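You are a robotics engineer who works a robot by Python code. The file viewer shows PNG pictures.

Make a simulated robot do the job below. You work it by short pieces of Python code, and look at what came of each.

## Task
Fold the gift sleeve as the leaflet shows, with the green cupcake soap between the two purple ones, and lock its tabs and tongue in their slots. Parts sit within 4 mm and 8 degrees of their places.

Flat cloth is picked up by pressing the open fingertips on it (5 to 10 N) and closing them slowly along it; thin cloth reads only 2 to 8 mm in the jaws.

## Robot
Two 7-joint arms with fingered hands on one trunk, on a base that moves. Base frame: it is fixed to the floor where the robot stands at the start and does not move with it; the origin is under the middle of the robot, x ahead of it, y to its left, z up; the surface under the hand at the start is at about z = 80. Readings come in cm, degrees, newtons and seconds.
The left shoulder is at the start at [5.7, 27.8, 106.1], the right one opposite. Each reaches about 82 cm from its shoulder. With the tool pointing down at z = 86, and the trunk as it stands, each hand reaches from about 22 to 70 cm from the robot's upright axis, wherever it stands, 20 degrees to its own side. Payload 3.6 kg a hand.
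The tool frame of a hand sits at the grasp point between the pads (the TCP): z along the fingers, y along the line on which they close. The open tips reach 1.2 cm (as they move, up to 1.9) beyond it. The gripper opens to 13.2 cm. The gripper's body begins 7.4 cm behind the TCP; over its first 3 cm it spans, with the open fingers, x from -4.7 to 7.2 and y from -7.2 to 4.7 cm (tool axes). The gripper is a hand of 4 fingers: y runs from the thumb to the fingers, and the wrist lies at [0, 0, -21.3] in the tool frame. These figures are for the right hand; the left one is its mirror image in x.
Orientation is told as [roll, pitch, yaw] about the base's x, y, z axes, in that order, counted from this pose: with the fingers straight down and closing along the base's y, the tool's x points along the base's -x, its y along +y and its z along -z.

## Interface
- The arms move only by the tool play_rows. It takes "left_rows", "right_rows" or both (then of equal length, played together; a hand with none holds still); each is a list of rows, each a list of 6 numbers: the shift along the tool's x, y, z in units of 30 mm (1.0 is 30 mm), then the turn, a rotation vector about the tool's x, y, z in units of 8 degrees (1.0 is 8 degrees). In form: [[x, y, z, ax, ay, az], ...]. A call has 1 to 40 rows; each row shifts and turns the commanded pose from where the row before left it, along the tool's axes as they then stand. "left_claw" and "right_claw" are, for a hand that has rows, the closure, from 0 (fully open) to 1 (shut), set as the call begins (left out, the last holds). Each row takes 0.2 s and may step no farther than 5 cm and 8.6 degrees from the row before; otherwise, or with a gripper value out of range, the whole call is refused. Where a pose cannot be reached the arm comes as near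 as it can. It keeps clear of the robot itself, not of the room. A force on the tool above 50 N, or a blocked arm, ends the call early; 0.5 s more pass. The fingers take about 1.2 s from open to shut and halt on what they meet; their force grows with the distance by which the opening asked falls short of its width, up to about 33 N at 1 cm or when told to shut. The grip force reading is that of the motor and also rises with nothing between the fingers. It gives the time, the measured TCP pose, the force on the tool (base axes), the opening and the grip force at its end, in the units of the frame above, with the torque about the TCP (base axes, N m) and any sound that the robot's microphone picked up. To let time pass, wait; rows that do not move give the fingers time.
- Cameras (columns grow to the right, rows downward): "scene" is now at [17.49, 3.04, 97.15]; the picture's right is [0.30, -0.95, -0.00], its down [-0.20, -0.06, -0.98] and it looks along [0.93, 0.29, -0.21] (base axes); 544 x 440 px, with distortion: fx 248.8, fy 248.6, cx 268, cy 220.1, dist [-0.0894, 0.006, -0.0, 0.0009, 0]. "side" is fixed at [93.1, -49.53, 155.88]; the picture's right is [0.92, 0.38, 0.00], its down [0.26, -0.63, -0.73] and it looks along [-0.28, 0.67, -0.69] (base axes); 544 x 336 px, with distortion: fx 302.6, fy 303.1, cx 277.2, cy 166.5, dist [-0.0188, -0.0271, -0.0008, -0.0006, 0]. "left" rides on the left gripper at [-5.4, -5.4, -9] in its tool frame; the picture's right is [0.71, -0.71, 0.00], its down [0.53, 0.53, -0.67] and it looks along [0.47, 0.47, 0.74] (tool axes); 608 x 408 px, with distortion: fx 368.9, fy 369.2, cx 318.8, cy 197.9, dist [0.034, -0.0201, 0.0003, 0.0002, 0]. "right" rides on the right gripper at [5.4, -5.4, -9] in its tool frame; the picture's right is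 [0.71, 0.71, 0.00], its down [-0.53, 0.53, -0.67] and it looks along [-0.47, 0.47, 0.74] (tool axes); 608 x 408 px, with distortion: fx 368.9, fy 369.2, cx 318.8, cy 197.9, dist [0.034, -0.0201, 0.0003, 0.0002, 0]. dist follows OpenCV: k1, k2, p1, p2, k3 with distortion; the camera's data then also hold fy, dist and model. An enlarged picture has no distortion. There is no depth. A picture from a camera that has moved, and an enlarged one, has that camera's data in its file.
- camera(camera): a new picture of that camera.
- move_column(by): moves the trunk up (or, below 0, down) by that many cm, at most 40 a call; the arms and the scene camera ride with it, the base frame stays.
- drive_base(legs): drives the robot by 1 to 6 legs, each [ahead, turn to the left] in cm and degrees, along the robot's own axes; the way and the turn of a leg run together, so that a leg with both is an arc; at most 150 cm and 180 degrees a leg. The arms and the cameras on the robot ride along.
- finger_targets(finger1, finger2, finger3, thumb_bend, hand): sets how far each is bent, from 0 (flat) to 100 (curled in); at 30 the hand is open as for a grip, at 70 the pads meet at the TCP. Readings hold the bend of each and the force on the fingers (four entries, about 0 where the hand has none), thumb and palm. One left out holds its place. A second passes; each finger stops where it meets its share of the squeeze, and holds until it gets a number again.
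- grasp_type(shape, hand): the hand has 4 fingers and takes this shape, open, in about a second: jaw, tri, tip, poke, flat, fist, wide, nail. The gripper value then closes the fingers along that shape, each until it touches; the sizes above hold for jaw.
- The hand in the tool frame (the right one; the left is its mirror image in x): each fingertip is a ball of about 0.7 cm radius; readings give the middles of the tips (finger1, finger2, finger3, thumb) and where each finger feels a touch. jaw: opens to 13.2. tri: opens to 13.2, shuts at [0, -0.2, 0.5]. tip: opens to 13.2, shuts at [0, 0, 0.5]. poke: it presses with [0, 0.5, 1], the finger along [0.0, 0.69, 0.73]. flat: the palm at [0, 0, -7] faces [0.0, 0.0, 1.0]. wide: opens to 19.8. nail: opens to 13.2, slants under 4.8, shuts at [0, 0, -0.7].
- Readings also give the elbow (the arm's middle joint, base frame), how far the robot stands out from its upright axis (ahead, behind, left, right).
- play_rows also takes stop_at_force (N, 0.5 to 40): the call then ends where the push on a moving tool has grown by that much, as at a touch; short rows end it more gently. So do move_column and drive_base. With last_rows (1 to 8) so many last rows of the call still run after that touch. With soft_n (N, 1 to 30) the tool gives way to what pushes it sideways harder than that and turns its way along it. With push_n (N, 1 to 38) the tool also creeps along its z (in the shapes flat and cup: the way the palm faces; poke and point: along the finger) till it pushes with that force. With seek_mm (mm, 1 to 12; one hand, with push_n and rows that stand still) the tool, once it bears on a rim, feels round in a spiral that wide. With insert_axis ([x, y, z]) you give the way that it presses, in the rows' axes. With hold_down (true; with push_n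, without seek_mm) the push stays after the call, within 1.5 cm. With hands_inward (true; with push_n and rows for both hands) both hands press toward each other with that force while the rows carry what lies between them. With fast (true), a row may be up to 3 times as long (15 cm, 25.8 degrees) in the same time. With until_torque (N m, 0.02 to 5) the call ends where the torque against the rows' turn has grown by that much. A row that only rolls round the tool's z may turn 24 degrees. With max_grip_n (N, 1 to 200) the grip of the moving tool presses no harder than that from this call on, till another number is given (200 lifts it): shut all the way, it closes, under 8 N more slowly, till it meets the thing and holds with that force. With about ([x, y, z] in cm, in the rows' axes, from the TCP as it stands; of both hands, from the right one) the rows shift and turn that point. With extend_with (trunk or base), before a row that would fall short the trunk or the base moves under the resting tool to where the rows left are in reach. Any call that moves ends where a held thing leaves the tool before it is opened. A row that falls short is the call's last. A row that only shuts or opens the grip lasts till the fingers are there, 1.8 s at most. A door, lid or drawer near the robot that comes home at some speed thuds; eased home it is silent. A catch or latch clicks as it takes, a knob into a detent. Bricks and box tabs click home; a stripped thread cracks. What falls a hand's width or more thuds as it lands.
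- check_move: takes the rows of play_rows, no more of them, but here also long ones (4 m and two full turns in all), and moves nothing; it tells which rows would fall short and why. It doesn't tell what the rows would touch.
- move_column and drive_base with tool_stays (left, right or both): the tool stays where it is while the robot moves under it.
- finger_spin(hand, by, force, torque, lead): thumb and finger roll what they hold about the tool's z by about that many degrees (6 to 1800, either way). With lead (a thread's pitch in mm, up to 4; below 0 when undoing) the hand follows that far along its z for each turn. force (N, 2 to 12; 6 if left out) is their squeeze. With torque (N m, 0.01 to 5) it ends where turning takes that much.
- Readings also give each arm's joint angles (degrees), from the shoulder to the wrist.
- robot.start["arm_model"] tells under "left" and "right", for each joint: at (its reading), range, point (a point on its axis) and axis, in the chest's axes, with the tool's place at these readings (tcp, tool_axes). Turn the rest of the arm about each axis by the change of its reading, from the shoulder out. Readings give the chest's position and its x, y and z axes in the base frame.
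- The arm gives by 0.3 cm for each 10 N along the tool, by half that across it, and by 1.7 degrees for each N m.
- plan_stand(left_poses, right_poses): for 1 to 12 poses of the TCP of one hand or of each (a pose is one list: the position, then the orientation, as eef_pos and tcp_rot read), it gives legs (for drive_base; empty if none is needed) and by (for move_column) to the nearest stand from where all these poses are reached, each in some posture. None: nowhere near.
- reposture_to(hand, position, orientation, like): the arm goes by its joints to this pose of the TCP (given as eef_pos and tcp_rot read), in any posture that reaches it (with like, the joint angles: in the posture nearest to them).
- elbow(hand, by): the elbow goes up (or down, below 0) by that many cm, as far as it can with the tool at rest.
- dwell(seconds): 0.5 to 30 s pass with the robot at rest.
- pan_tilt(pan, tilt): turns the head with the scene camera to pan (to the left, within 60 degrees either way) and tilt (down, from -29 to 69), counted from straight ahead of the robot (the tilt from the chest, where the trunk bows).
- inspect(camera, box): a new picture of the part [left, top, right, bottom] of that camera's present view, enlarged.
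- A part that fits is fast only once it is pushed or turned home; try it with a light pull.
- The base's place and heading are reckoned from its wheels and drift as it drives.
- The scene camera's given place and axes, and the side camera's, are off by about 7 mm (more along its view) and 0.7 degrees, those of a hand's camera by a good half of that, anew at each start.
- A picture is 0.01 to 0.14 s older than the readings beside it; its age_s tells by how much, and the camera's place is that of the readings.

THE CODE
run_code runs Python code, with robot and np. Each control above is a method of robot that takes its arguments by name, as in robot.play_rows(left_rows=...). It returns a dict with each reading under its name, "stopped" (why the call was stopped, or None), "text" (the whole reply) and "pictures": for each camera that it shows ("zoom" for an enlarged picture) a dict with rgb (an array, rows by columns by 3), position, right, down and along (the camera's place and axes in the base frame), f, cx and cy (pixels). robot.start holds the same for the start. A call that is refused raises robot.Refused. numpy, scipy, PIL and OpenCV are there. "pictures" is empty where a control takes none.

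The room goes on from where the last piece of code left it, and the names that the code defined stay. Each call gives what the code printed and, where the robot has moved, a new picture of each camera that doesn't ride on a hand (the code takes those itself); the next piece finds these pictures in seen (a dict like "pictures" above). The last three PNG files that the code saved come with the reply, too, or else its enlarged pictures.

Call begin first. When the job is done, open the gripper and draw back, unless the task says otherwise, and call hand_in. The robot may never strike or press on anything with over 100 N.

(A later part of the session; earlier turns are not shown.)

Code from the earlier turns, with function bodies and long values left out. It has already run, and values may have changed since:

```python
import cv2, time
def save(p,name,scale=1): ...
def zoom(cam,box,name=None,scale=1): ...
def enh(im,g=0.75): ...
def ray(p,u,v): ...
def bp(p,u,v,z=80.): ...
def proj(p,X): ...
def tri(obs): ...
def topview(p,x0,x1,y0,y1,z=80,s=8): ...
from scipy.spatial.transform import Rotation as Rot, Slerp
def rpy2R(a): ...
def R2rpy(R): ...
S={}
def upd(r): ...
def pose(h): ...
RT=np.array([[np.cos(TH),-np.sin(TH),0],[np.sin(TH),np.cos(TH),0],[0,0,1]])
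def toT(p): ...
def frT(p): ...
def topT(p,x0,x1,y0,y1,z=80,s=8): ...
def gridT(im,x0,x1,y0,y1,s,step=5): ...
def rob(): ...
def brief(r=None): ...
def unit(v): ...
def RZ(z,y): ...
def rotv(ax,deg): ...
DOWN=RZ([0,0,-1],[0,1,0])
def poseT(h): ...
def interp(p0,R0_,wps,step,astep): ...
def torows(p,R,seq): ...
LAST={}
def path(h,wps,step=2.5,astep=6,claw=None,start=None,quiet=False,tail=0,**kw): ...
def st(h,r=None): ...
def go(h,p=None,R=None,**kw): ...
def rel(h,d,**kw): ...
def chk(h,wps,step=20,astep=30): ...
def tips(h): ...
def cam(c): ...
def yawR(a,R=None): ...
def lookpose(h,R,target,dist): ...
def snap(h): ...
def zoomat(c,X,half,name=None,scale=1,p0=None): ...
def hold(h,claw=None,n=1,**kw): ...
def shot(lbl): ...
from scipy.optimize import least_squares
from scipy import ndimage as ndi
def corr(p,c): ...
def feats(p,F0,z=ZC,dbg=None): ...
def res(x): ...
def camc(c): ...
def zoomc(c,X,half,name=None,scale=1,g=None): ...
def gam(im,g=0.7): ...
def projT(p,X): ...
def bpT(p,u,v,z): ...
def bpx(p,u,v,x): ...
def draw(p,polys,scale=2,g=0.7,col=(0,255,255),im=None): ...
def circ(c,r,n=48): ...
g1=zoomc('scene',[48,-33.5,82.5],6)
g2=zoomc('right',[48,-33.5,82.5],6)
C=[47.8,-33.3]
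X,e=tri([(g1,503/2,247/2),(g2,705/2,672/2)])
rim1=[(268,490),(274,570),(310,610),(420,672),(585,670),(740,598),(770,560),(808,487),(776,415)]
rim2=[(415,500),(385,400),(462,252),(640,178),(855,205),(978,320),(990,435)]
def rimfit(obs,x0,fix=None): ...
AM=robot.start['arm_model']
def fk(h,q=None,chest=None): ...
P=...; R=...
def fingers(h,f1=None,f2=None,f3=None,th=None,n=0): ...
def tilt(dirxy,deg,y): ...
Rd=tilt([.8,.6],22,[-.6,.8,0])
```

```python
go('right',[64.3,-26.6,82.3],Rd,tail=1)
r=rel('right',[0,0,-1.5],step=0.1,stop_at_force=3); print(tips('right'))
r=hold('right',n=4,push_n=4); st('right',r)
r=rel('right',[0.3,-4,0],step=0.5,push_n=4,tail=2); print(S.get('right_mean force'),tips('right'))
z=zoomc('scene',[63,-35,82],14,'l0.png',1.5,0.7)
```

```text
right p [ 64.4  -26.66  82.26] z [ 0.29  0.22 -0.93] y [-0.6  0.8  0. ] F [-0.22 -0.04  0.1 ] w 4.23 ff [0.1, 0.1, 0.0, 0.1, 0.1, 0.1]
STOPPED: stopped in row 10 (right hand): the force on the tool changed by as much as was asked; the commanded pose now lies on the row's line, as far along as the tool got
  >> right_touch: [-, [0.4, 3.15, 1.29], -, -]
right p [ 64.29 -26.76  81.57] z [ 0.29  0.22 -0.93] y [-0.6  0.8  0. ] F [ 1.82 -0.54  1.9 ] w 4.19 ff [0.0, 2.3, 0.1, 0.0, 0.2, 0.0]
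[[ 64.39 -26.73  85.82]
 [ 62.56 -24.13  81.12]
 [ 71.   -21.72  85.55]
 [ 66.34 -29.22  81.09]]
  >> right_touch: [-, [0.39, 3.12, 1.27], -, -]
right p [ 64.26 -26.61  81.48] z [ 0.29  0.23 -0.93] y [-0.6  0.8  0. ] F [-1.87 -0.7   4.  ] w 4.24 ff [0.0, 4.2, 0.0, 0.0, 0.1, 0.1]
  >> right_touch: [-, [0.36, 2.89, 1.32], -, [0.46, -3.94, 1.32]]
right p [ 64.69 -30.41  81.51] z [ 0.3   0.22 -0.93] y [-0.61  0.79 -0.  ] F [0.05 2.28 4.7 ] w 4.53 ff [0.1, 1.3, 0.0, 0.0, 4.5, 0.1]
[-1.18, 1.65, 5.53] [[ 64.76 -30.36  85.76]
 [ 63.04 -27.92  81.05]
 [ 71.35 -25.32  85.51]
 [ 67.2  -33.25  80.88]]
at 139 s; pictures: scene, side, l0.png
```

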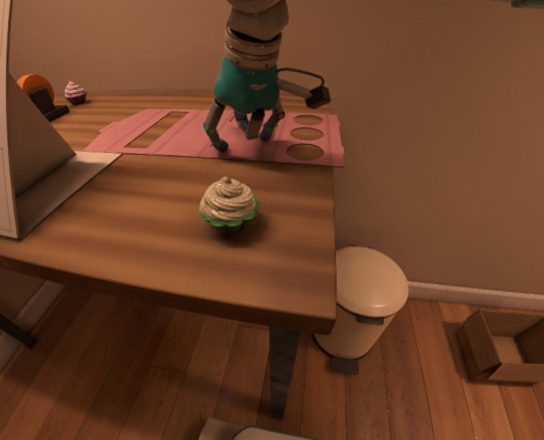

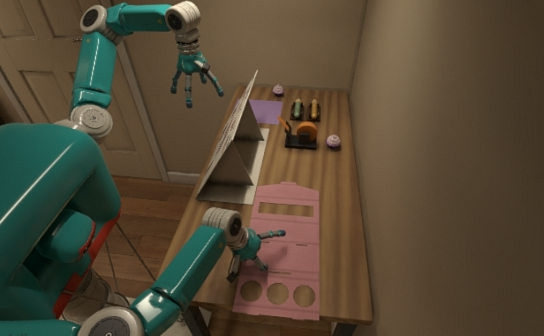

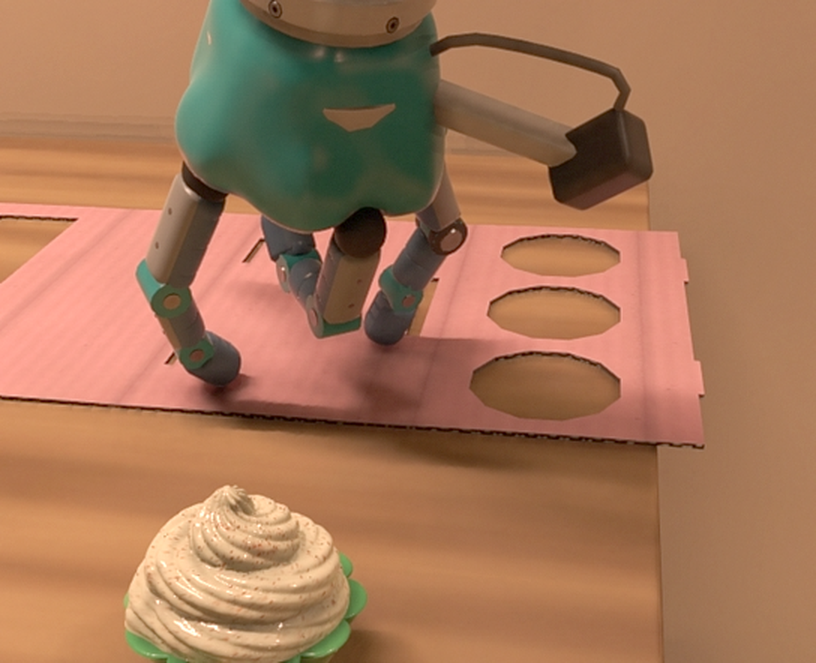

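```python
HW=10.62
LEN=dict(wall=2.05,plat=8.18,leg=2.0,floor=8.98,back=7.45,top=9.15,front=6.2,tongue=1.3)
def chain(a):
    # a: dict of fold angles; returns per panel (origin (v,z), direction (v,z)) in the card frame
    out={'floor':(np.array([0.,0]),np.array([1.,0]))}
    o=np.array([0.,0]);t=0
    for n,k in(('wall','W'),('plat','P'),('leg','L')):
        t+=a.get(k,0); d=np.array([-np.cos(np.radians(t)),np.sin(np.radians(t))]); out[n]=(o,d); o=o+d*LEN[n]
    o=np.array([LEN['floor'],0]);t=0
    for n,k in(('back','B'),('top','T'),('front','F'),('tongue','G')):
        t+=a.get(k,0); d=np.array([np.cos(np.radians(t)),np.sin(np.radians(t))]); out[n]=(o,d); o=o+d*LEN[n]
    return out
def cpt(c,a,n,pts,off=0):
    o,d=chain(a)[n]; pts=np.atleast_2d(np.array(pts,float))
    nrm=np.array([d[1],-d[0]]) if n in('wall','plat','leg') else np.array([-d[1],d[0]])
    vz=o+pts[:,1:2]*d+nrm*off
    L=np.stack([pts[:,0],vz[:,0],vz[:,1]],1)
    return L@rotv([0,0,1],c[2]).T+np.array([c[0],c[1],80.1])
def rect(u0,u1,s0,s1): return [(u0,s0),(u1,s0),(u1,s1),(u0,s1),(u0,s0)]
def gon(u,s): a=np.radians(15+30*np.arange(13)); return np.stack([u+2.925*np.cos(a),s+2.925*np.sin(a)],1)
OUT={'floor':[rect(-HW,HW,0,8.98),rect(3.83,7.18,8.03,8.43),rect(-7.18,-3.83,8.03,8.43)],
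 'wall':[rect(-HW,HW,0,2.05),rect(-3.15,3.15,.62,1.22)],
 'plat':[rect(-HW,HW,0,8.18)]+[gon(u,4.5) for u in(-6.82,0,6.82)],
 'leg':[[(-HW,0),(-HW,2),(-6.92,2),(-6.92,2.24),(-4.08,2.24),(-4.08,2),(4.08,2),(4.08,2.24),(6.92,2.24),(6.92,2),(HW,2),(HW,0)]],
 'back':[rect(-HW,HW,0,7.45)],'top':[rect(-HW,HW,0,9.15),rect(-8.8,8.8,2.25,6.7)],
 'front':[[(-HW,0),(-HW,4.3),(-2.95,6.2),(2.95,6.2),(HW,4.3),(HW,0)]],'tongue':[[(-2.95,0),(-2.5,1.3),(2.5,1.3),(2.95,0)]]}
def model(c,a,names=None,off=0.0): return [cpt(c,a,n,P,off) for n in (names or OUT) for P in OUT[n]]
def fitpts(obs,c0,a0,free,verbose=True):
    # obs: (picture,panel,(u,s),pixel at scale 2[,off])
    def unpack(x):
        c=list(c0);a=dict(a0)
        for k,v in zip(free,x):
            if k in 'xyr': c['xyr'.index(k)]=v
            else: a[k]=v
        return c,a
    def f(x):
        c,a=unpack(x); r=[]
        for o in obs:
            X=cpt(c,a,o[1],o[2],o[4] if len(o)>4 else 0)[0]; p=o[0]
            r+=list(((projT(p,X)[0]+.5)*2-.5-np.array(o[3]))/2*((frT(X)-p['position'])@p['along'])/p['f'])
        return np.array(r)
    s=least_squares(f,[c0['xyr'.index(k)] if k in 'xyr' else a0.get(k,0) for k in free]); c,a=unpack(s.x)
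    if verbose: print(np.round(c,2),{k:round(float(v),1) for k,v in a.items()},'res',s.fun)
    return c,a
def edgefit(pics,c0,a0,free,names=None,iters=(12,8,5,3),off=0.0,sel=None):
    # snaps model edges to the strongest colour edge nearby
    c,a=list(c0),dict(a0)
    samp=[]
    for n in (names or OUT):
        for k,P in enumerate(OUT[n]):
            P=np.array(P,float)
            for A,B in zip(P[:-1],P[1:]):
                if k==0 and A[1]==B[1] and (A[1]==0 or (n not in('leg','tongue') and abs(A[1]-LEN[n])<1e-6)): continue
                m=max(1,int(np.linalg.norm(B-A)/0.5))
                for t in (np.arange(m)+.5)/m:
                    q=A+(B-A)*t
                    if sel is None or sel(n,q): samp.append((n,q,unit(B-A)))
    ns=sorted(set(s[0] for s in samp)); idx={n:[i for i,s in enumerate(samp) if s[0]==n] for n in ns}
    Q=np.array([s[1] for s in samp]);D=np.array([s[2] for s in samp])
    def pts(c,a,Q):
        X=np.zeros((len(Q),3))
        for n in ns: X[idx[n]]=cpt(c,a,n,Q[idx[n]],off)
        return X
    def unpack(x):
        cc=list(c);aa=dict(a)
        for k,v in zip(free,x):
            if k in 'xyr': cc['xyr'.index(k)]=v
            else: aa[k]=v
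        return cc,aa
    for rad in iters:
        M=[]
        for p in pics:
            im=ndi.gaussian_filter(np.log(np.asarray(p['rgb']).astype(float)+8),(0.8,0.8,0)); H,W=im.shape[:2]
            uv=projT(p,pts(c,a,Q)); t=projT(p,pts(c,a,Q+D*.05))-uv; nn=np.stack([-t[:,1],t[:,0]],1); nn/=np.linalg.norm(nn,axis=1)[:,None]+1e-9
            ks=np.arange(-rad-1,rad+1.01,0.25); G=uv[:,None,:]+nn[:,None,:]*ks[None,:,None]
            v=np.stack([ndi.map_coordinates(im[...,k],[G[...,1],G[...,0]],order=1,mode='nearest') for k in range(3)],-1)
            g=np.linalg.norm(v[:,8:]-v[:,:-8],axis=-1); kk=ks[4:-4]; j=(g*(1-0.3*np.abs(kk)/rad)).argmax(1)
            ok=(g[np.arange(len(j)),j]>0.12)&(uv[:,0]>3)&(uv[:,0]<W-3)&(uv[:,1]>3)&(uv[:,1]<H-3)
            M.append((p,uv+nn*kk[j][:,None],nn,ok))
        def f(x):
            cc,aa=unpack(x); X=pts(cc,aa,Q)
            return np.concatenate([(((projT(p,X)-m)*nn).sum(1))[ok] for p,m,nn,ok in M])
        s=least_squares(f,[c['xyr'.index(k)] if k in 'xyr' else a.get(k,0) for k in free],loss='cauchy',f_scale=max(1,rad/5)); c,a=unpack(s.x)
    print('fit',np.round(c,2),{k:round(float(v),1) for k,v in a.items()},'n',len(s.fun),'med',round(np.median(np.abs(s.fun)),2))
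    return c,a
ANG={}
z=zoomc('scene',[66,-30,80],22)
CARD,ANG=edgefit([z],[70.8,-34.3,-3],{},'xyr',iters=(20,12,8,5,3))
save(draw(z,model(CARD,ANG)),'l0.png')
```

```text
fit [ 71.42 -33.34   0.58] {} n 473 med 0.5
at 139 s; pictures: l0.png
```

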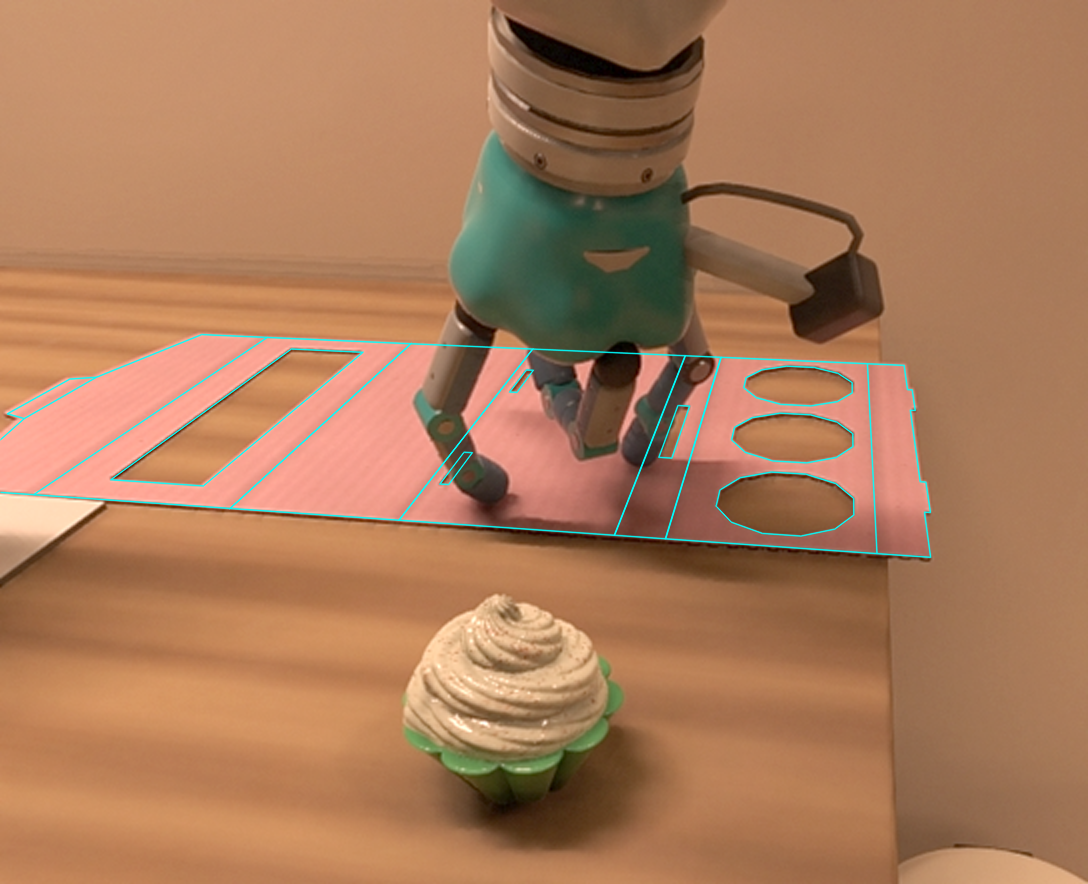

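```python
def look(free='xyr',ctr=None,half=22,name='l0.png',guess=None,**kw):
    global CARD,ANG
    if guess is not None: CARD=list(guess)
    z=zoomc('scene',ctr if ctr is not None else [CARD[0]-4,CARD[1]+3,80],half)
    CARD,ANG=edgefit([z],CARD,ANG,free,**kw)
    if name: save(draw(z,model(CARD,ANG)),name)
    return z
t0=tips('right')
r=rel('right',[0,-2,0],step=0.25,push_n=4,tail=2); print(S.get('right_mean force'),tips('right')-t0)
z=look(guess=[71.4,-34.5,.6],iters=(20,12,8,5,3))
```

```text
STOPPED: stopped in row 3 (right hand): the held thing left the tool; the commanded pose is now the measured one
  >> right_touch: [-, [0.43, 2.86, 1.31], -, -]
right p [ 64.82 -31.04  81.61] z [ 0.29  0.23 -0.93] y [-0.6   0.8   0.01] F [-0.73  1.05  1.3 ] w 4.13 ff [0.1, 1.7, 0.1, 0.0, 0.0, 0.1]
[-1.18, 1.65, 5.53] [[ 0.17 -0.67  0.1 ]
 [ 0.23 -0.69  0.04]
 [ 0.19 -0.69  0.1 ]
 [-0.35 -0.11  0.28]]
fit [ 71.44 -33.55   0.66] {} n 456 med 0.48
at 140 s; pictures: scene, side, l0.png
```

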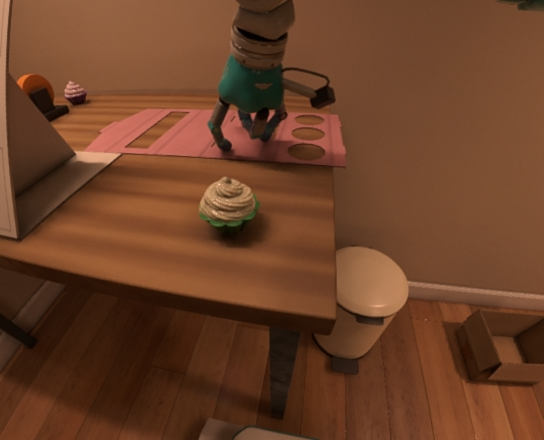

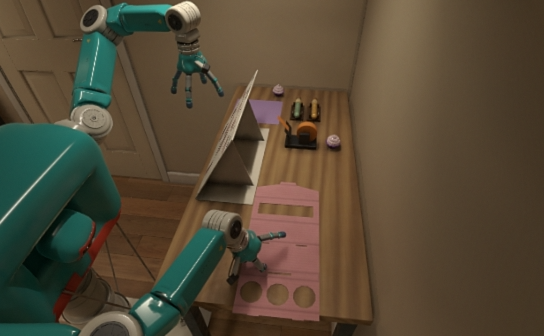

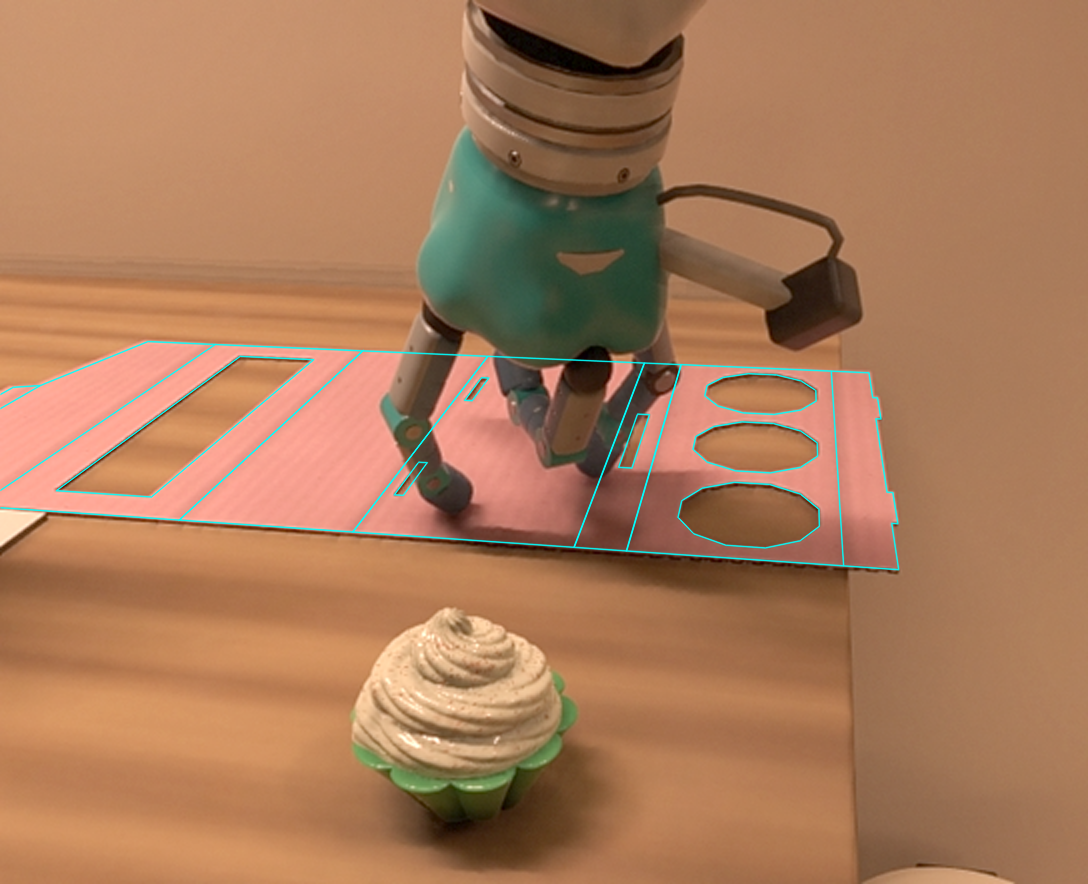

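```python
rel('right',[0,0,4])
upd(robot.grasp_type(shape='jaw',hand='right')) if False else None
rel('right',[0,-3,6])
upd(robot.grasp_type(shape='jaw',hand='right'))
hold('right',0.8,n=2); print(S['right_fingertips'])
Rd=tilt([.8,.6],18,[-.6,.8,0])
go('right',[66,-28,85],Rd); go('right',[66,-28,82.6],Rd,tail=1); print(tips('right'))
r=rel('right',[0,0,-1.5],step=0.1,stop_at_force=3); print(tips('right'))
r=hold('right',n=5,push_n=7); st('right',r)
t0=tips('right')
r=rel('right',[0,-2,0],step=0.25,push_n=7); print(tips('right')-t0)
z=look(guess=[71.4,-35,.6],iters=(20,12,8,5,3))
```

```text
right p [ 64.83 -30.93  85.57] z [ 0.29  0.23 -0.93] y [-0.6  0.8  0. ] F [ 0.02  0.41 -0.8 ] w 4.21 ff [0.0, 0.1, 0.0, 0.0, 0.0, 0.1]
right p [ 64.96 -33.91  91.57] z [ 0.29  0.23 -0.93] y [-0.6  0.8  0. ] F [-0.11  0.34 -0.1 ] w 4.21 ff [0.0, 0.0, 0.1, 0.1, 0.1, 0.0]
[[1.86, -0.02, 0.48], [0.01, 1.83, 0.51], [-1.91, -0.04, 0.52], [0.05, -2.01, 0.5]]
right p [ 65.86 -27.84  84.84] z [ 0.24  0.19 -0.95] y [-0.6  0.8  0. ] F [ 0.93 -0.38  0.2 ] w 2.6 ff [0.0, 0.0, 0.1, 0.1, 0.1, 0.0]
right p [ 65.87 -28.12  82.78] z [ 0.24  0.19 -0.95] y [-0.6  0.8  0. ] F [0.95 0.03 0.1 ] w 2.6 ff [0.0, 0.1, 0.0, 0.0, 0.0, 0.1]
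[[ 64.54 -29.17  81.75]
 [ 64.82 -26.39  82.29]
 [ 67.47 -26.97  82.87]
 [ 67.16 -29.66  82.29]]
  >> right_touch: [[1.95, -0.05, 1.35], -, -, -]
right p [ 65.97 -28.13  82.01] z [ 0.24  0.19 -0.95] y [-0.6  0.8  0. ] F [ 0.55 -0.27  0.3 ] w 2.61 ff [0.6, 0.0, 0.0, 0.1, 0.0, 0.0]
[[ 64.64 -29.18  80.98]
 [ 64.92 -26.39  81.52]
 [ 67.58 -26.98  82.1 ]
 [ 67.26 -29.67  81.52]]
  >> right_touch: [[1.96, -0.14, 1.37], -, -, -]
  >> right hand out of reach, approached as far as the arm can: row 1 (row 1: the arm would meet the robot's body; short by 0.0 cm and 0.0 degrees)
right p [ 65.98 -28.12  82.  ] z [ 0.24  0.19 -0.95] y [-0.6  0.8  0. ] F [-0.87 -0.47 -0.1 ] w 2.62 ff [0.3, 0.0, 0.1, 0.0, 0.0, 0.0]
  >> right_touch: [[1.38, 0.01, 1.02], -, -, -]
right p [ 66.07 -29.77  81.66] z [ 0.25  0.19 -0.95] y [-0.6  0.8  0. ] F [0.01 4.27 8.9 ] w 2.57 ff [9.2, 0.1, 0.0, 0.0, 0.0, 0.0]
[[ 0.39 -1.37 -0.07]
 [ 0.09 -1.64 -0.34]
 [ 0.09 -1.64 -0.33]
 [ 0.1  -1.64 -0.34]]
fit [ 71.79 -34.6    1.02] {} n 456 med 0.47
at 153 s; pictures: scene, side, l0.png
```

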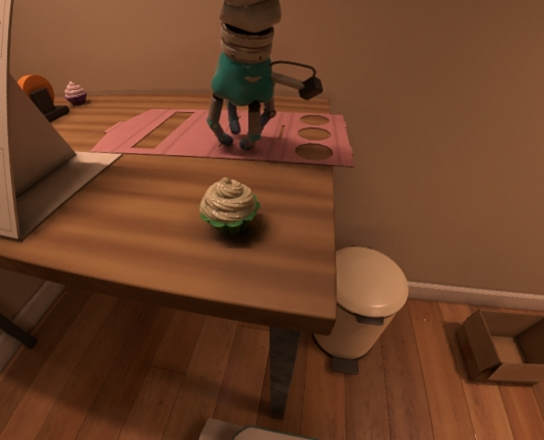

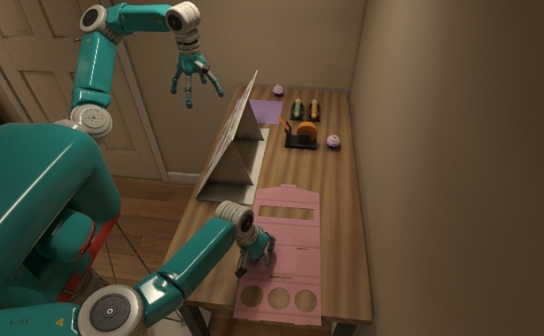

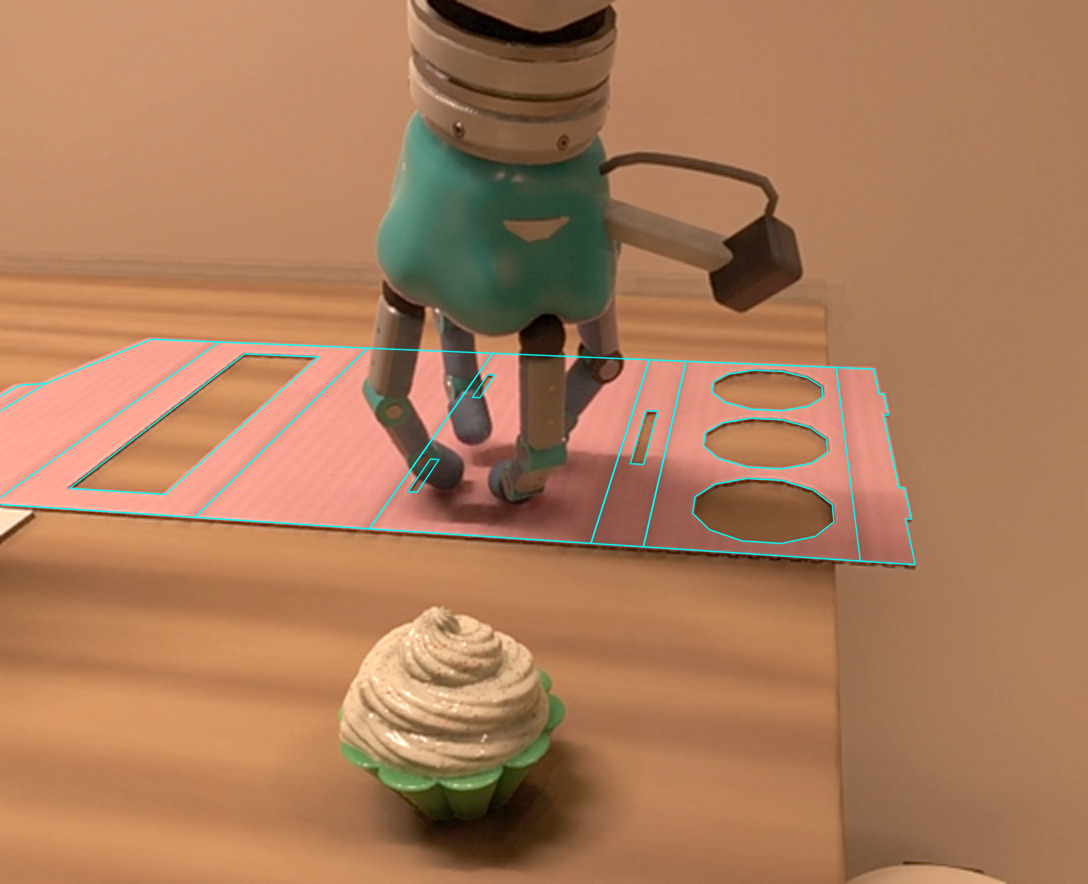

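```python
t0=tips('right');c0=list(CARD)
r=rel('right',[-0.3,-4,0],step=0.4,push_n=8); print((tips('right')-t0)[0])
z=look(guess=[c0[0],c0[1]-3.6,c0[2]],iters=(20,12,8,5,3))
```

```text
>> right_touch: [[2.09, 0.0, 1.33], -, -, -]
right p [ 65.79 -33.75  82.09] z [ 0.25  0.19 -0.95] y [-0.6  0.8 -0. ] F [ 2.01  4.   12.7 ] w 2.64 ff [13.1, 0.0, 0.0, 0.1, 0.1, 0.1]
[-0.85 -4.27  0.02]
fit [ 70.91 -39.01   0.06] {} n 439 med 0.48
at 156 s; pictures: scene, side, l0.png
```

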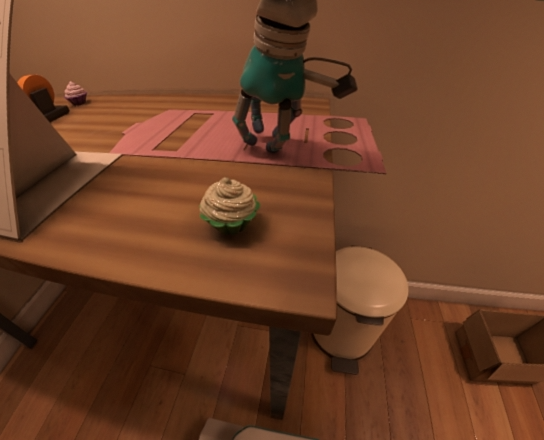

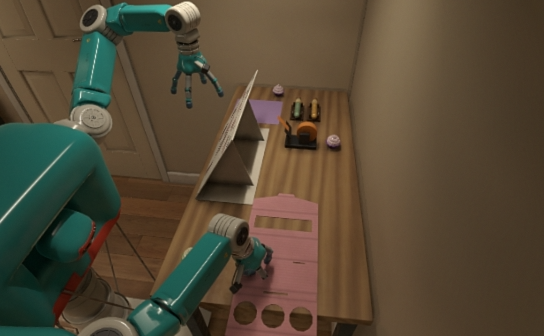

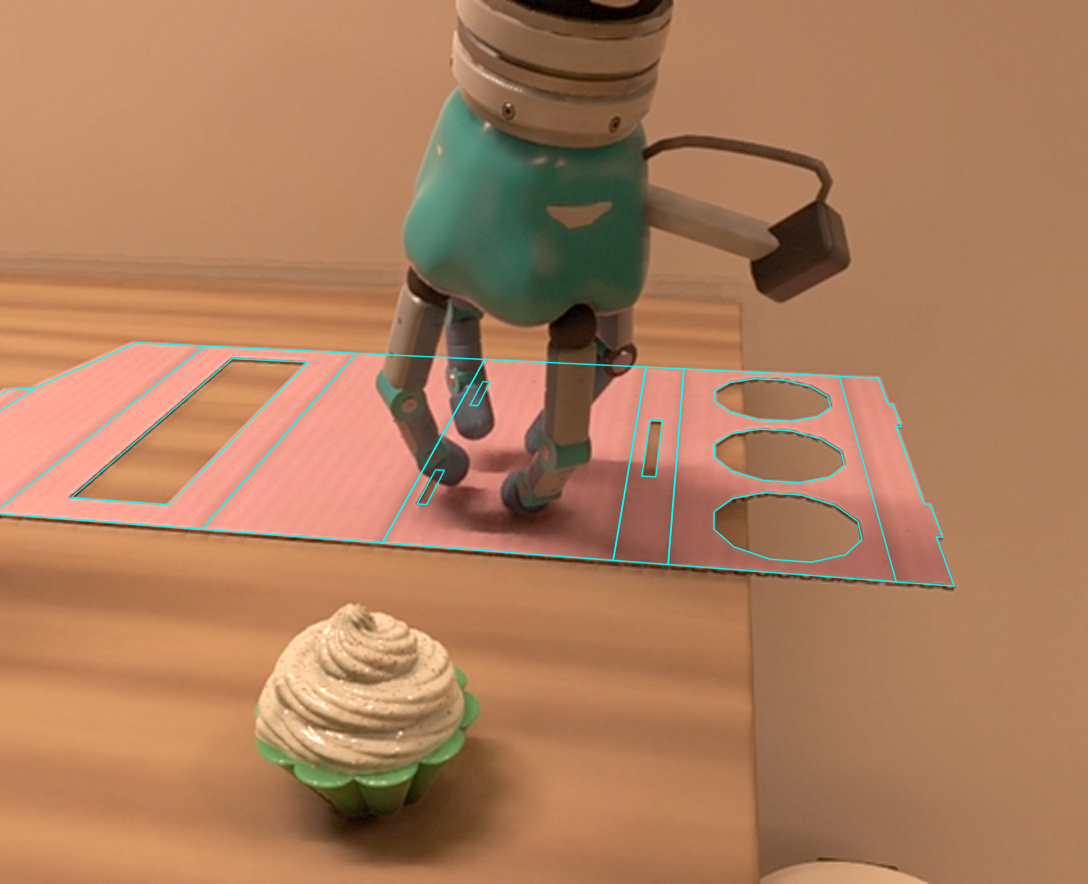

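```python
t0=tips('right');c0=list(CARD)
r=rel('right',[0,-6.2,0],step=0.4,push_n=7); print((tips('right')-t0)[0])
z=look(guess=[c0[0],c0[1]-6.2,c0[2]],iters=(20,12,8,5,3),free='xyrWP',half=26,ctr=[66,-33,80])
```

```text
>> right_touch: [[1.78, 0.04, 1.24], -, -, -]
right p [ 65.8  -40.12  81.91] z [ 0.25  0.19 -0.95] y [-0.6  0.8  0. ] F [-0.63  1.75  6.8 ] w 2.63 ff [7.6, 0.0, 0.0, 0.1, 0.0, 0.1]
[ 0.16 -6.31 -0.12]
fit [ 70.86 -45.02  -0.99] {'W': 2.0, 'P': -1.1} n 480 med 0.38
at 160 s; pictures: scene, side, l0.png
```

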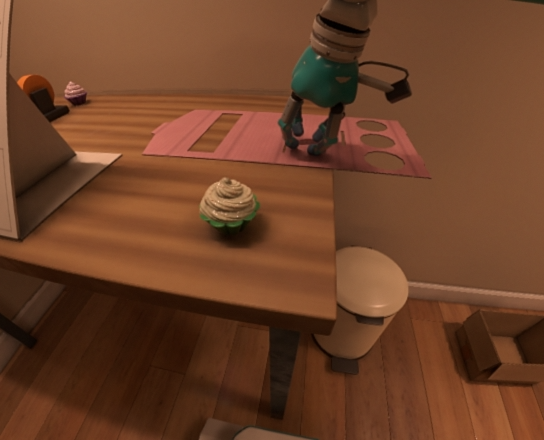

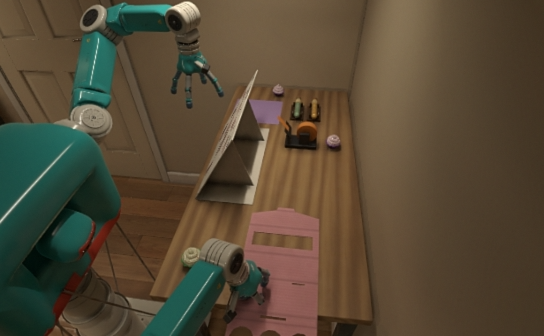

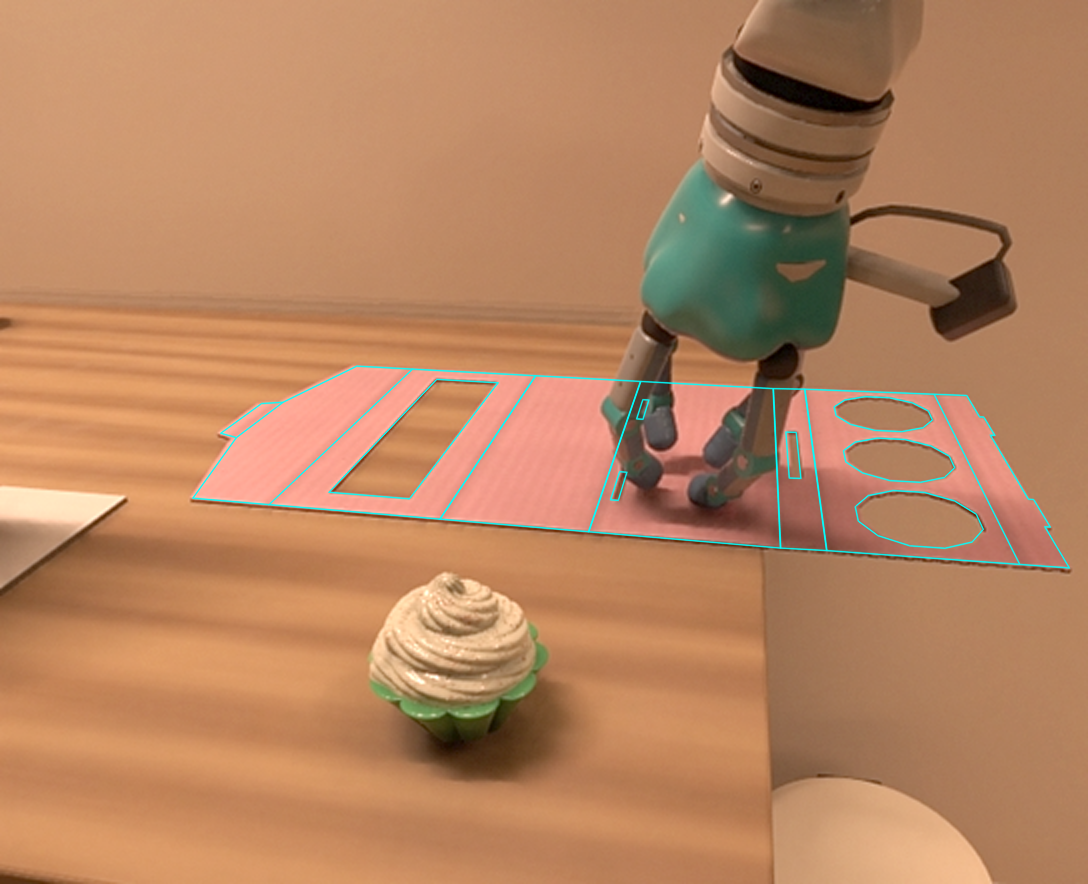

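```python
ANG={}
for k in range(2):
    t0=tips('right');c0=list(CARD)
    r=rel('right',[-4.4,-0.15,0],step=0.4,push_n=7); d=(tips('right')-t0)[0]; print(d)
    z=look(guess=[c0[0]+d[0],c0[1]+d[1],c0[2]],iters=(20,12,8,5,3),half=27,ctr=[c0[0]-9,-35,80])
print('leaf corner',bpT(z,0,0,80))
```

```text
>> right_touch: [[1.66, 0.1, 1.23], -, -, -]
right p [ 61.78 -40.32  81.9 ] z [ 0.26  0.18 -0.95] y [-0.6   0.8  -0.01] F [ 5.45  0.79 12.3 ] w 2.6 ff [12.0, 0.0, 0.0, 0.1, 0.0, 0.0]
[-3.86 -0.05  0.06]
fit [ 67.31 -45.15  -0.27] {} n 494 med 0.68
  >> right_touch: [[2.14, 0.12, 1.27], -, -, -]
right p [ 57.11 -40.59  82.14] z [ 0.25  0.18 -0.95] y [-0.6   0.8  -0.01] F [3.88 0.42 9.8 ] w 2.61 ff [10.7, 0.1, 0.1, 0.0, 0.1, 0.0]
[-4.8  -0.54  0.05]
fit [ 62.42 -45.58  -0.01] {} n 491 med 0.67
leaf corner [-187.98 -249.29   80.  ]
at 165 s; pictures: scene, side, l0.png
```

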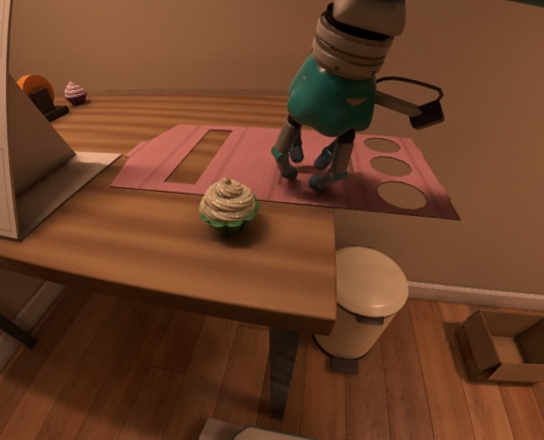

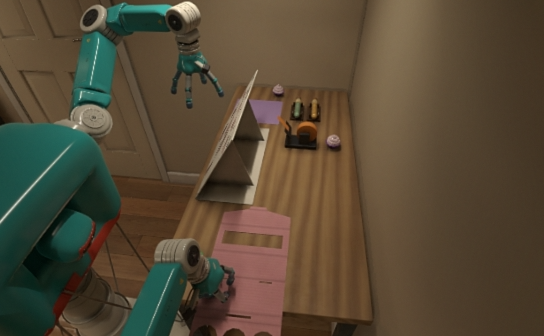

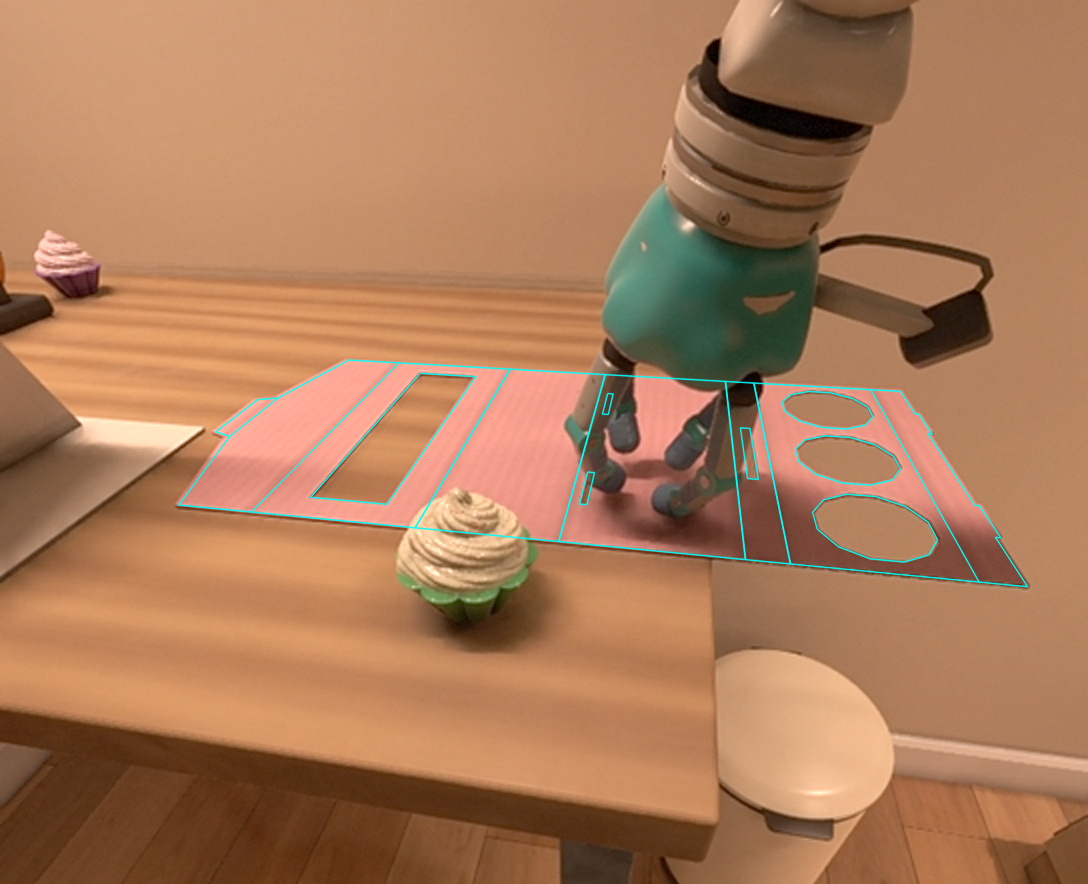

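```python
print('corner',bpT(z,718/2,822/2,80),'edge',bpT(z,712/2,560/2,80),'foot',bpT(z,204/2,428/2,80.2),'front',bpT(z,5/2,708/2,80))
rel('right',[0,0,2],step=0.5); rel('right',[-2,-8,12])
upd(robot.grasp_type(shape='jaw',hand='right'))
OFF=np.zeros(3)
def leafd(P):
    P=np.atleast_2d(P)-OFF; A=np.array([41.3,0,80]); d=np.array([15.2,0,25.9]); L=np.linalg.norm(d); d=d/L
    s=np.clip((P-A)@d,0,L); C=A+s[:,None]*d; C[:,1]=np.clip(P[:,1],-11.8,30); return np.linalg.norm(P-C,axis=1)
def clear(h,q=None):
    P,R=fk(h,q); seg=lambda a,b:np.linspace(a,b,20)
    cp=np.array([6.3,-6.3,-10.3]) if h=='right' else np.array([-6.3,-6.3,-10.3])
    o=dict(upper=leafd(seg(P[1],P[3])).min()-6.5,fore=leafd(seg(P[3],P[5])).min()-5,hand=leafd(seg(P[5],P[7]-R[:,2]*4)).min()-6,cam=leafd(P[7]+R@cp).min()-2.8,
           tips=leafd(P[7]+np.array(S[h+'_fingertips'])@R.T).min()-1)
    return {k:round(float(v),1) for k,v in o.items()}
print(clear('left'))
hold('left',0.8,n=2)
for R,P in [(tilt([.8,-.6],20,[-.6,-.8,0]),[52,-30,82]),(tilt([.8,-.6],20,[.6,.8,0]),[52,-30,82]),(tilt([.8,-.6],20,[.8,-.6,0]),[52,-30,82]),(tilt([.8,-.6],20,[-.8,.6,0]),[52,-30,82])]:
    print(R[:,1]); chk('left',[([40,-15,112],None),([42,-26,104],R),(P,R),([41,-30,82],R)],step=8,astep=20)
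```

```text
corner [ 38.55 -43.89  80.  ] edge [ 51.58 -44.08  80.  ] foot [ 60.01 -11.71  80.2 ] front [ 38.67 -18.01  80.  ]
right p [ 57.02 -40.44  83.55] z [ 0.25  0.18 -0.95] y [-0.6  0.8 -0. ] F [-0.08 -0.29  0.7 ] w 2.6 ff [0.0, 0.0, 0.0, 0.1, 0.0, 0.0]
right p [ 54.97 -48.64  95.54] z [ 0.25  0.18 -0.95] y [-0.6  0.8 -0. ] F [0.95 0.03 0.1 ] w 2.61 ff [0.1, 0.1, 0.0, 0.1, 0.0, 0.1]
{'upper': 28.6, 'fore': 24.5, 'hand': 10.9, 'cam': 14.1, 'tips': 7.3}
[-0.6 -0.8  0. ]
left hand would fall short: row 13, 14, 15, 16, 17 (row 13: joint 1, 2 at its end (1 is at the shoulder); short by 2.7 cm and 0.0 degrees; the last pose is in reach with the trunk moved by 5.0 cm; with extend_with the robot looks for a place from which the rows are in reach)
left fingertips at the last pose, as now bent (base frame): [[46.2, -16.5, 80.8], [47.2, -19.1, 81.5], [49.7, -17.9, 82.2], [48.6, -15.3, 81.5]]
[ 0.6  0.8 -0. ]
left hand would fall short: row 8, 9, 10, 11, 12 (row 8: joint 1, 2 at its end (1 is at the shoulder); short by 2.6 cm and 0.0 degrees; the last pose is in reach with the trunk moved by 5.0 cm; with extend_with the robot looks for a place from which the rows are in reach)
left fingertips at the last pose, as now bent (base frame): [[49.7, -17.9, 82.2], [48.6, -15.3, 81.5], [46.2, -16.5, 80.9], [47.2, -19.1, 81.5]]
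[ 0.75 -0.56  0.34]
left hand would fall short: row 12, 13, 14, 15, 16 (row 12: joint 1, 2 at its end (1 is at the shoulder); short by 2.6 cm and 0.0 degrees; the last pose is in reach with the trunk moved by 5.0 cm; with extend_with the robot looks for a place from which the rows are in reach)
left fingertips at the last pose, as now bent (base frame): [[47.3, -19.1, 81.5], [49.7, -17.9, 82.2], [48.7, -15.3, 81.5], [46.2, -16.5, 80.8]]
[-0.75  0.56 -0.34]
left hand would fall short: row 8, 9, 10, 11, 12 (row 8: joint 1, 2 at its end (1 is at the shoulder); short by 2.8 cm and 0.0 degrees; the last pose is in reach with the trunk moved by 5.0 cm; with extend_with the robot looks for a place from which the rows are in reach)
left fingertips at the last pose, as now bent (base frame): [[48.6, -15.3, 81.5], [46.2, -16.6, 80.8], [47.2, -19.1, 81.5], [49.7, -17.9, 82.2]]
at 172 s; pictures: scene, side
```

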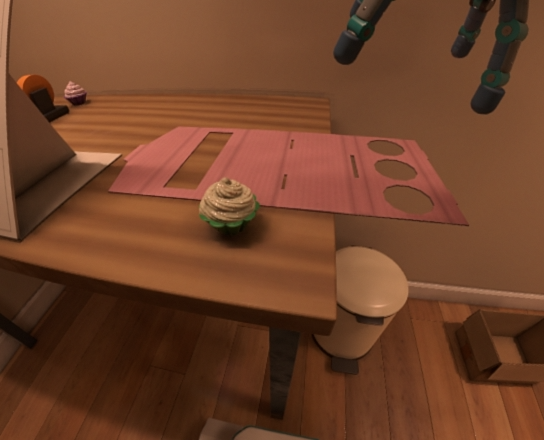

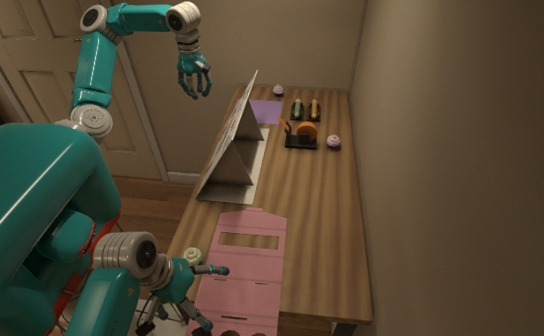

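```python
def ik(h,P,R,q0,chest=None,w=0.002,elbow=None):
    lo,hi=np.array(AM[h]['range']).T; q0=np.clip(np.array(q0,float),lo+.5,hi-.5)
    def f(q):
        X,Q=fk(h,q,chest); r=np.r_[X[7]-P,20*Rot.from_matrix(Q@R.T).as_rotvec(),w*(q-q0)]
        return r if elbow is None else np.r_[r,0.1*(X[3][2]-elbow)]
    s=least_squares(f,q0,bounds=(lo,hi),max_nfev=60); return s.x,np.linalg.norm(s.fun[:6])
def family(h,P,R,q0,zs=(90,95,100,105,110,115,120),chest=None):
    for ze in zs:
        q,e=ik(h,np.array(P,float),R,q0,chest,elbow=ze); X,_=fk(h,q,chest)
        print(ze,np.round(q),round(e,1),'elbow',X[3].round(0),clear(h,q) if chest is None else '')
Rl=tilt([.8,-.6],20,[.6,.8,0])
for P in([53,-30,82],[42,-30,82]):
    print(P); family('left',P,Rl,[80,30,-60,90,-60,90,0],zs=(95,100,105,110,115,120))
print(S['left_joint angles'])
```

```text
[53, -30, 82]
95 [  49.   43.  -51.  127. -128.   92.  -47.] 0.0 elbow [41.  2. 95.] {'upper': 1.5, 'fore': 2.0, 'hand': 9.0, 'cam': 21.9, 'tips': 18.1}
100 [  58.   48.  -62.  127. -124.   83.  -40.] 0.0 elbow [ 43.   3. 100.] {'upper': 2.4, 'fore': 2.4, 'hand': 9.0, 'cam': 21.9, 'tips': 18.1}
105 [  69.   52.  -74.  127. -121.   74.  -34.] 0.0 elbow [ 44.   3. 105.] {'upper': 3.6, 'fore': 3.0, 'hand': 9.0, 'cam': 21.9, 'tips': 18.1}
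110 [  80.   54.  -87.  127. -120.   65.  -28.] 0.0 elbow [ 45.   2. 110.] {'upper': 5.1, 'fore': 3.7, 'hand': 9.0, 'cam': 21.9, 'tips': 18.1}
115 [  92.   53. -101.  127. -119.   55.  -22.] 0.0 elbow [ 46.   0. 115.] {'upper': 7.2, 'fore': 4.6, 'hand': 9.0, 'cam': 21.9, 'tips': 18.1}
120 [ 104.   49. -115.  127. -120.   44.  -14.] 0.0 elbow [ 47.  -3. 120.] {'upper': 10.6, 'fore': 5.9, 'hand': 9.0, 'cam': 21.9, 'tips': 18.1}
[42, -30, 82]
95 [  45.   40.  -57.  144. -133.  103.  -32.] 1.0 elbow [39.  1. 92.] {'upper': 1.4, 'fore': 2.9, 'hand': 11.8, 'cam': 23.4, 'tips': 16.2}
100 [  56.   45.  -68.  144. -130.   93.  -24.] 1.1 elbow [42.  2. 98.] {'upper': 1.5, 'fore': 3.0, 'hand': 11.9, 'cam': 23.5, 'tips': 16.2}
105 [  69.   48.  -81.  144. -128.   83.  -15.] 1.2 elbow [ 45.   1. 104.] {'upper': 2.4, 'fore': 3.9, 'hand': 11.9, 'cam': 23.5, 'tips': 16.3}
110 [  84.   49.  -96.  144. -128.   71.   -6.] 1.2 elbow [ 47.  -1. 111.] {'upper': 4.2, 'fore': 5.7, 'hand': 11.9, 'cam': 23.5, 'tips': 16.3}
115 [ 100.   45. -111.  144. -131.   60.    5.] 1.1 elbow [ 48.  -4. 117.] {'upper': 7.8, 'fore': 8.6, 'hand': 11.9, 'cam': 23.5, 'tips': 16.3}
120 [ 114.   38. -125.  144. -138.   48.   20.] 1.0 elbow [ 47. -10. 123.] {'upper': 13.0, 'fore': 11.4, 'hand': 11.8, 'cam': 23.4, 'tips': 16.2}
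[50.3, 127.0, -30.6, 113.8, -53.2, 96.6, -72.9]
at 172 s; pictures: none, as the robot has not moved
```

```python
go('right',[52,-48,97],yawR(45))
r=upd(robot.drive_base(legs=[[0,20]])); print(r['stopped'],rob()); brief()
upd(robot.pan_tilt(pan=-10,tilt=42))
z=look(iters=(20,12,8,5,3),half=27,ctr=[58,-35,80])
GC=np.array([47.17,-33.52])
chk('right',[([47.2,-33.5,95],yawR(45)),([47.2,-33.5,83],yawR(45)),([47.2,-33.5,90],yawR(45)),([77,-38,90],yawR(45)),([77,-38,83],yawR(45))],step=10)
g1=zoomc('scene',[47.2,-33.5,82.5],6); save(draw(g1,[circ([*GC,82.57],2.97)]),'l1.png')
```

```text
right p [ 51.9  -47.97  97.06] z [-0.  0. -1.] y [-0.71  0.71  0.01] F [ 0.07 -0.12  0.5 ] w 13.08 ff [0.1, 0.1, 0.1, 0.0, 0.1, 0.1]
None [ 13.18 -43.48  19.6 ]
left T [ 23.37  11.48 109.99] rot [-0.2, 0.1, 36.5] F [-1.34  0.4  -0.5 ] w 2.61 elbow [ -5.02   7.75 126.54] q [50.3, 127.0, -30.7, 113.8, -53.2, 96.5, -73.0]
right T [ 51.66 -35.51  96.98] rot [0.3, 0.2, 81.7] F [-0.04  0.22 -0.2 ] w 13.08 elbow [ 58.49 -63.11 113.05] q [90.1, 34.4, -61.3, 105.3, 95.6, -100.2, -46.0]
fit [ 61.61 -45.88   0.81] {} n 474 med 0.48
every row is in reach
right fingertips at the last pose, as now bent (base frame): [[81.1, -21.2, 82.5], [78.2, -11.3, 82.4], [88.2, -8.4, 82.5], [91.0, -18.4, 82.5]]
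at 177 s; pictures: scene, side, l0.png, l1.png
```

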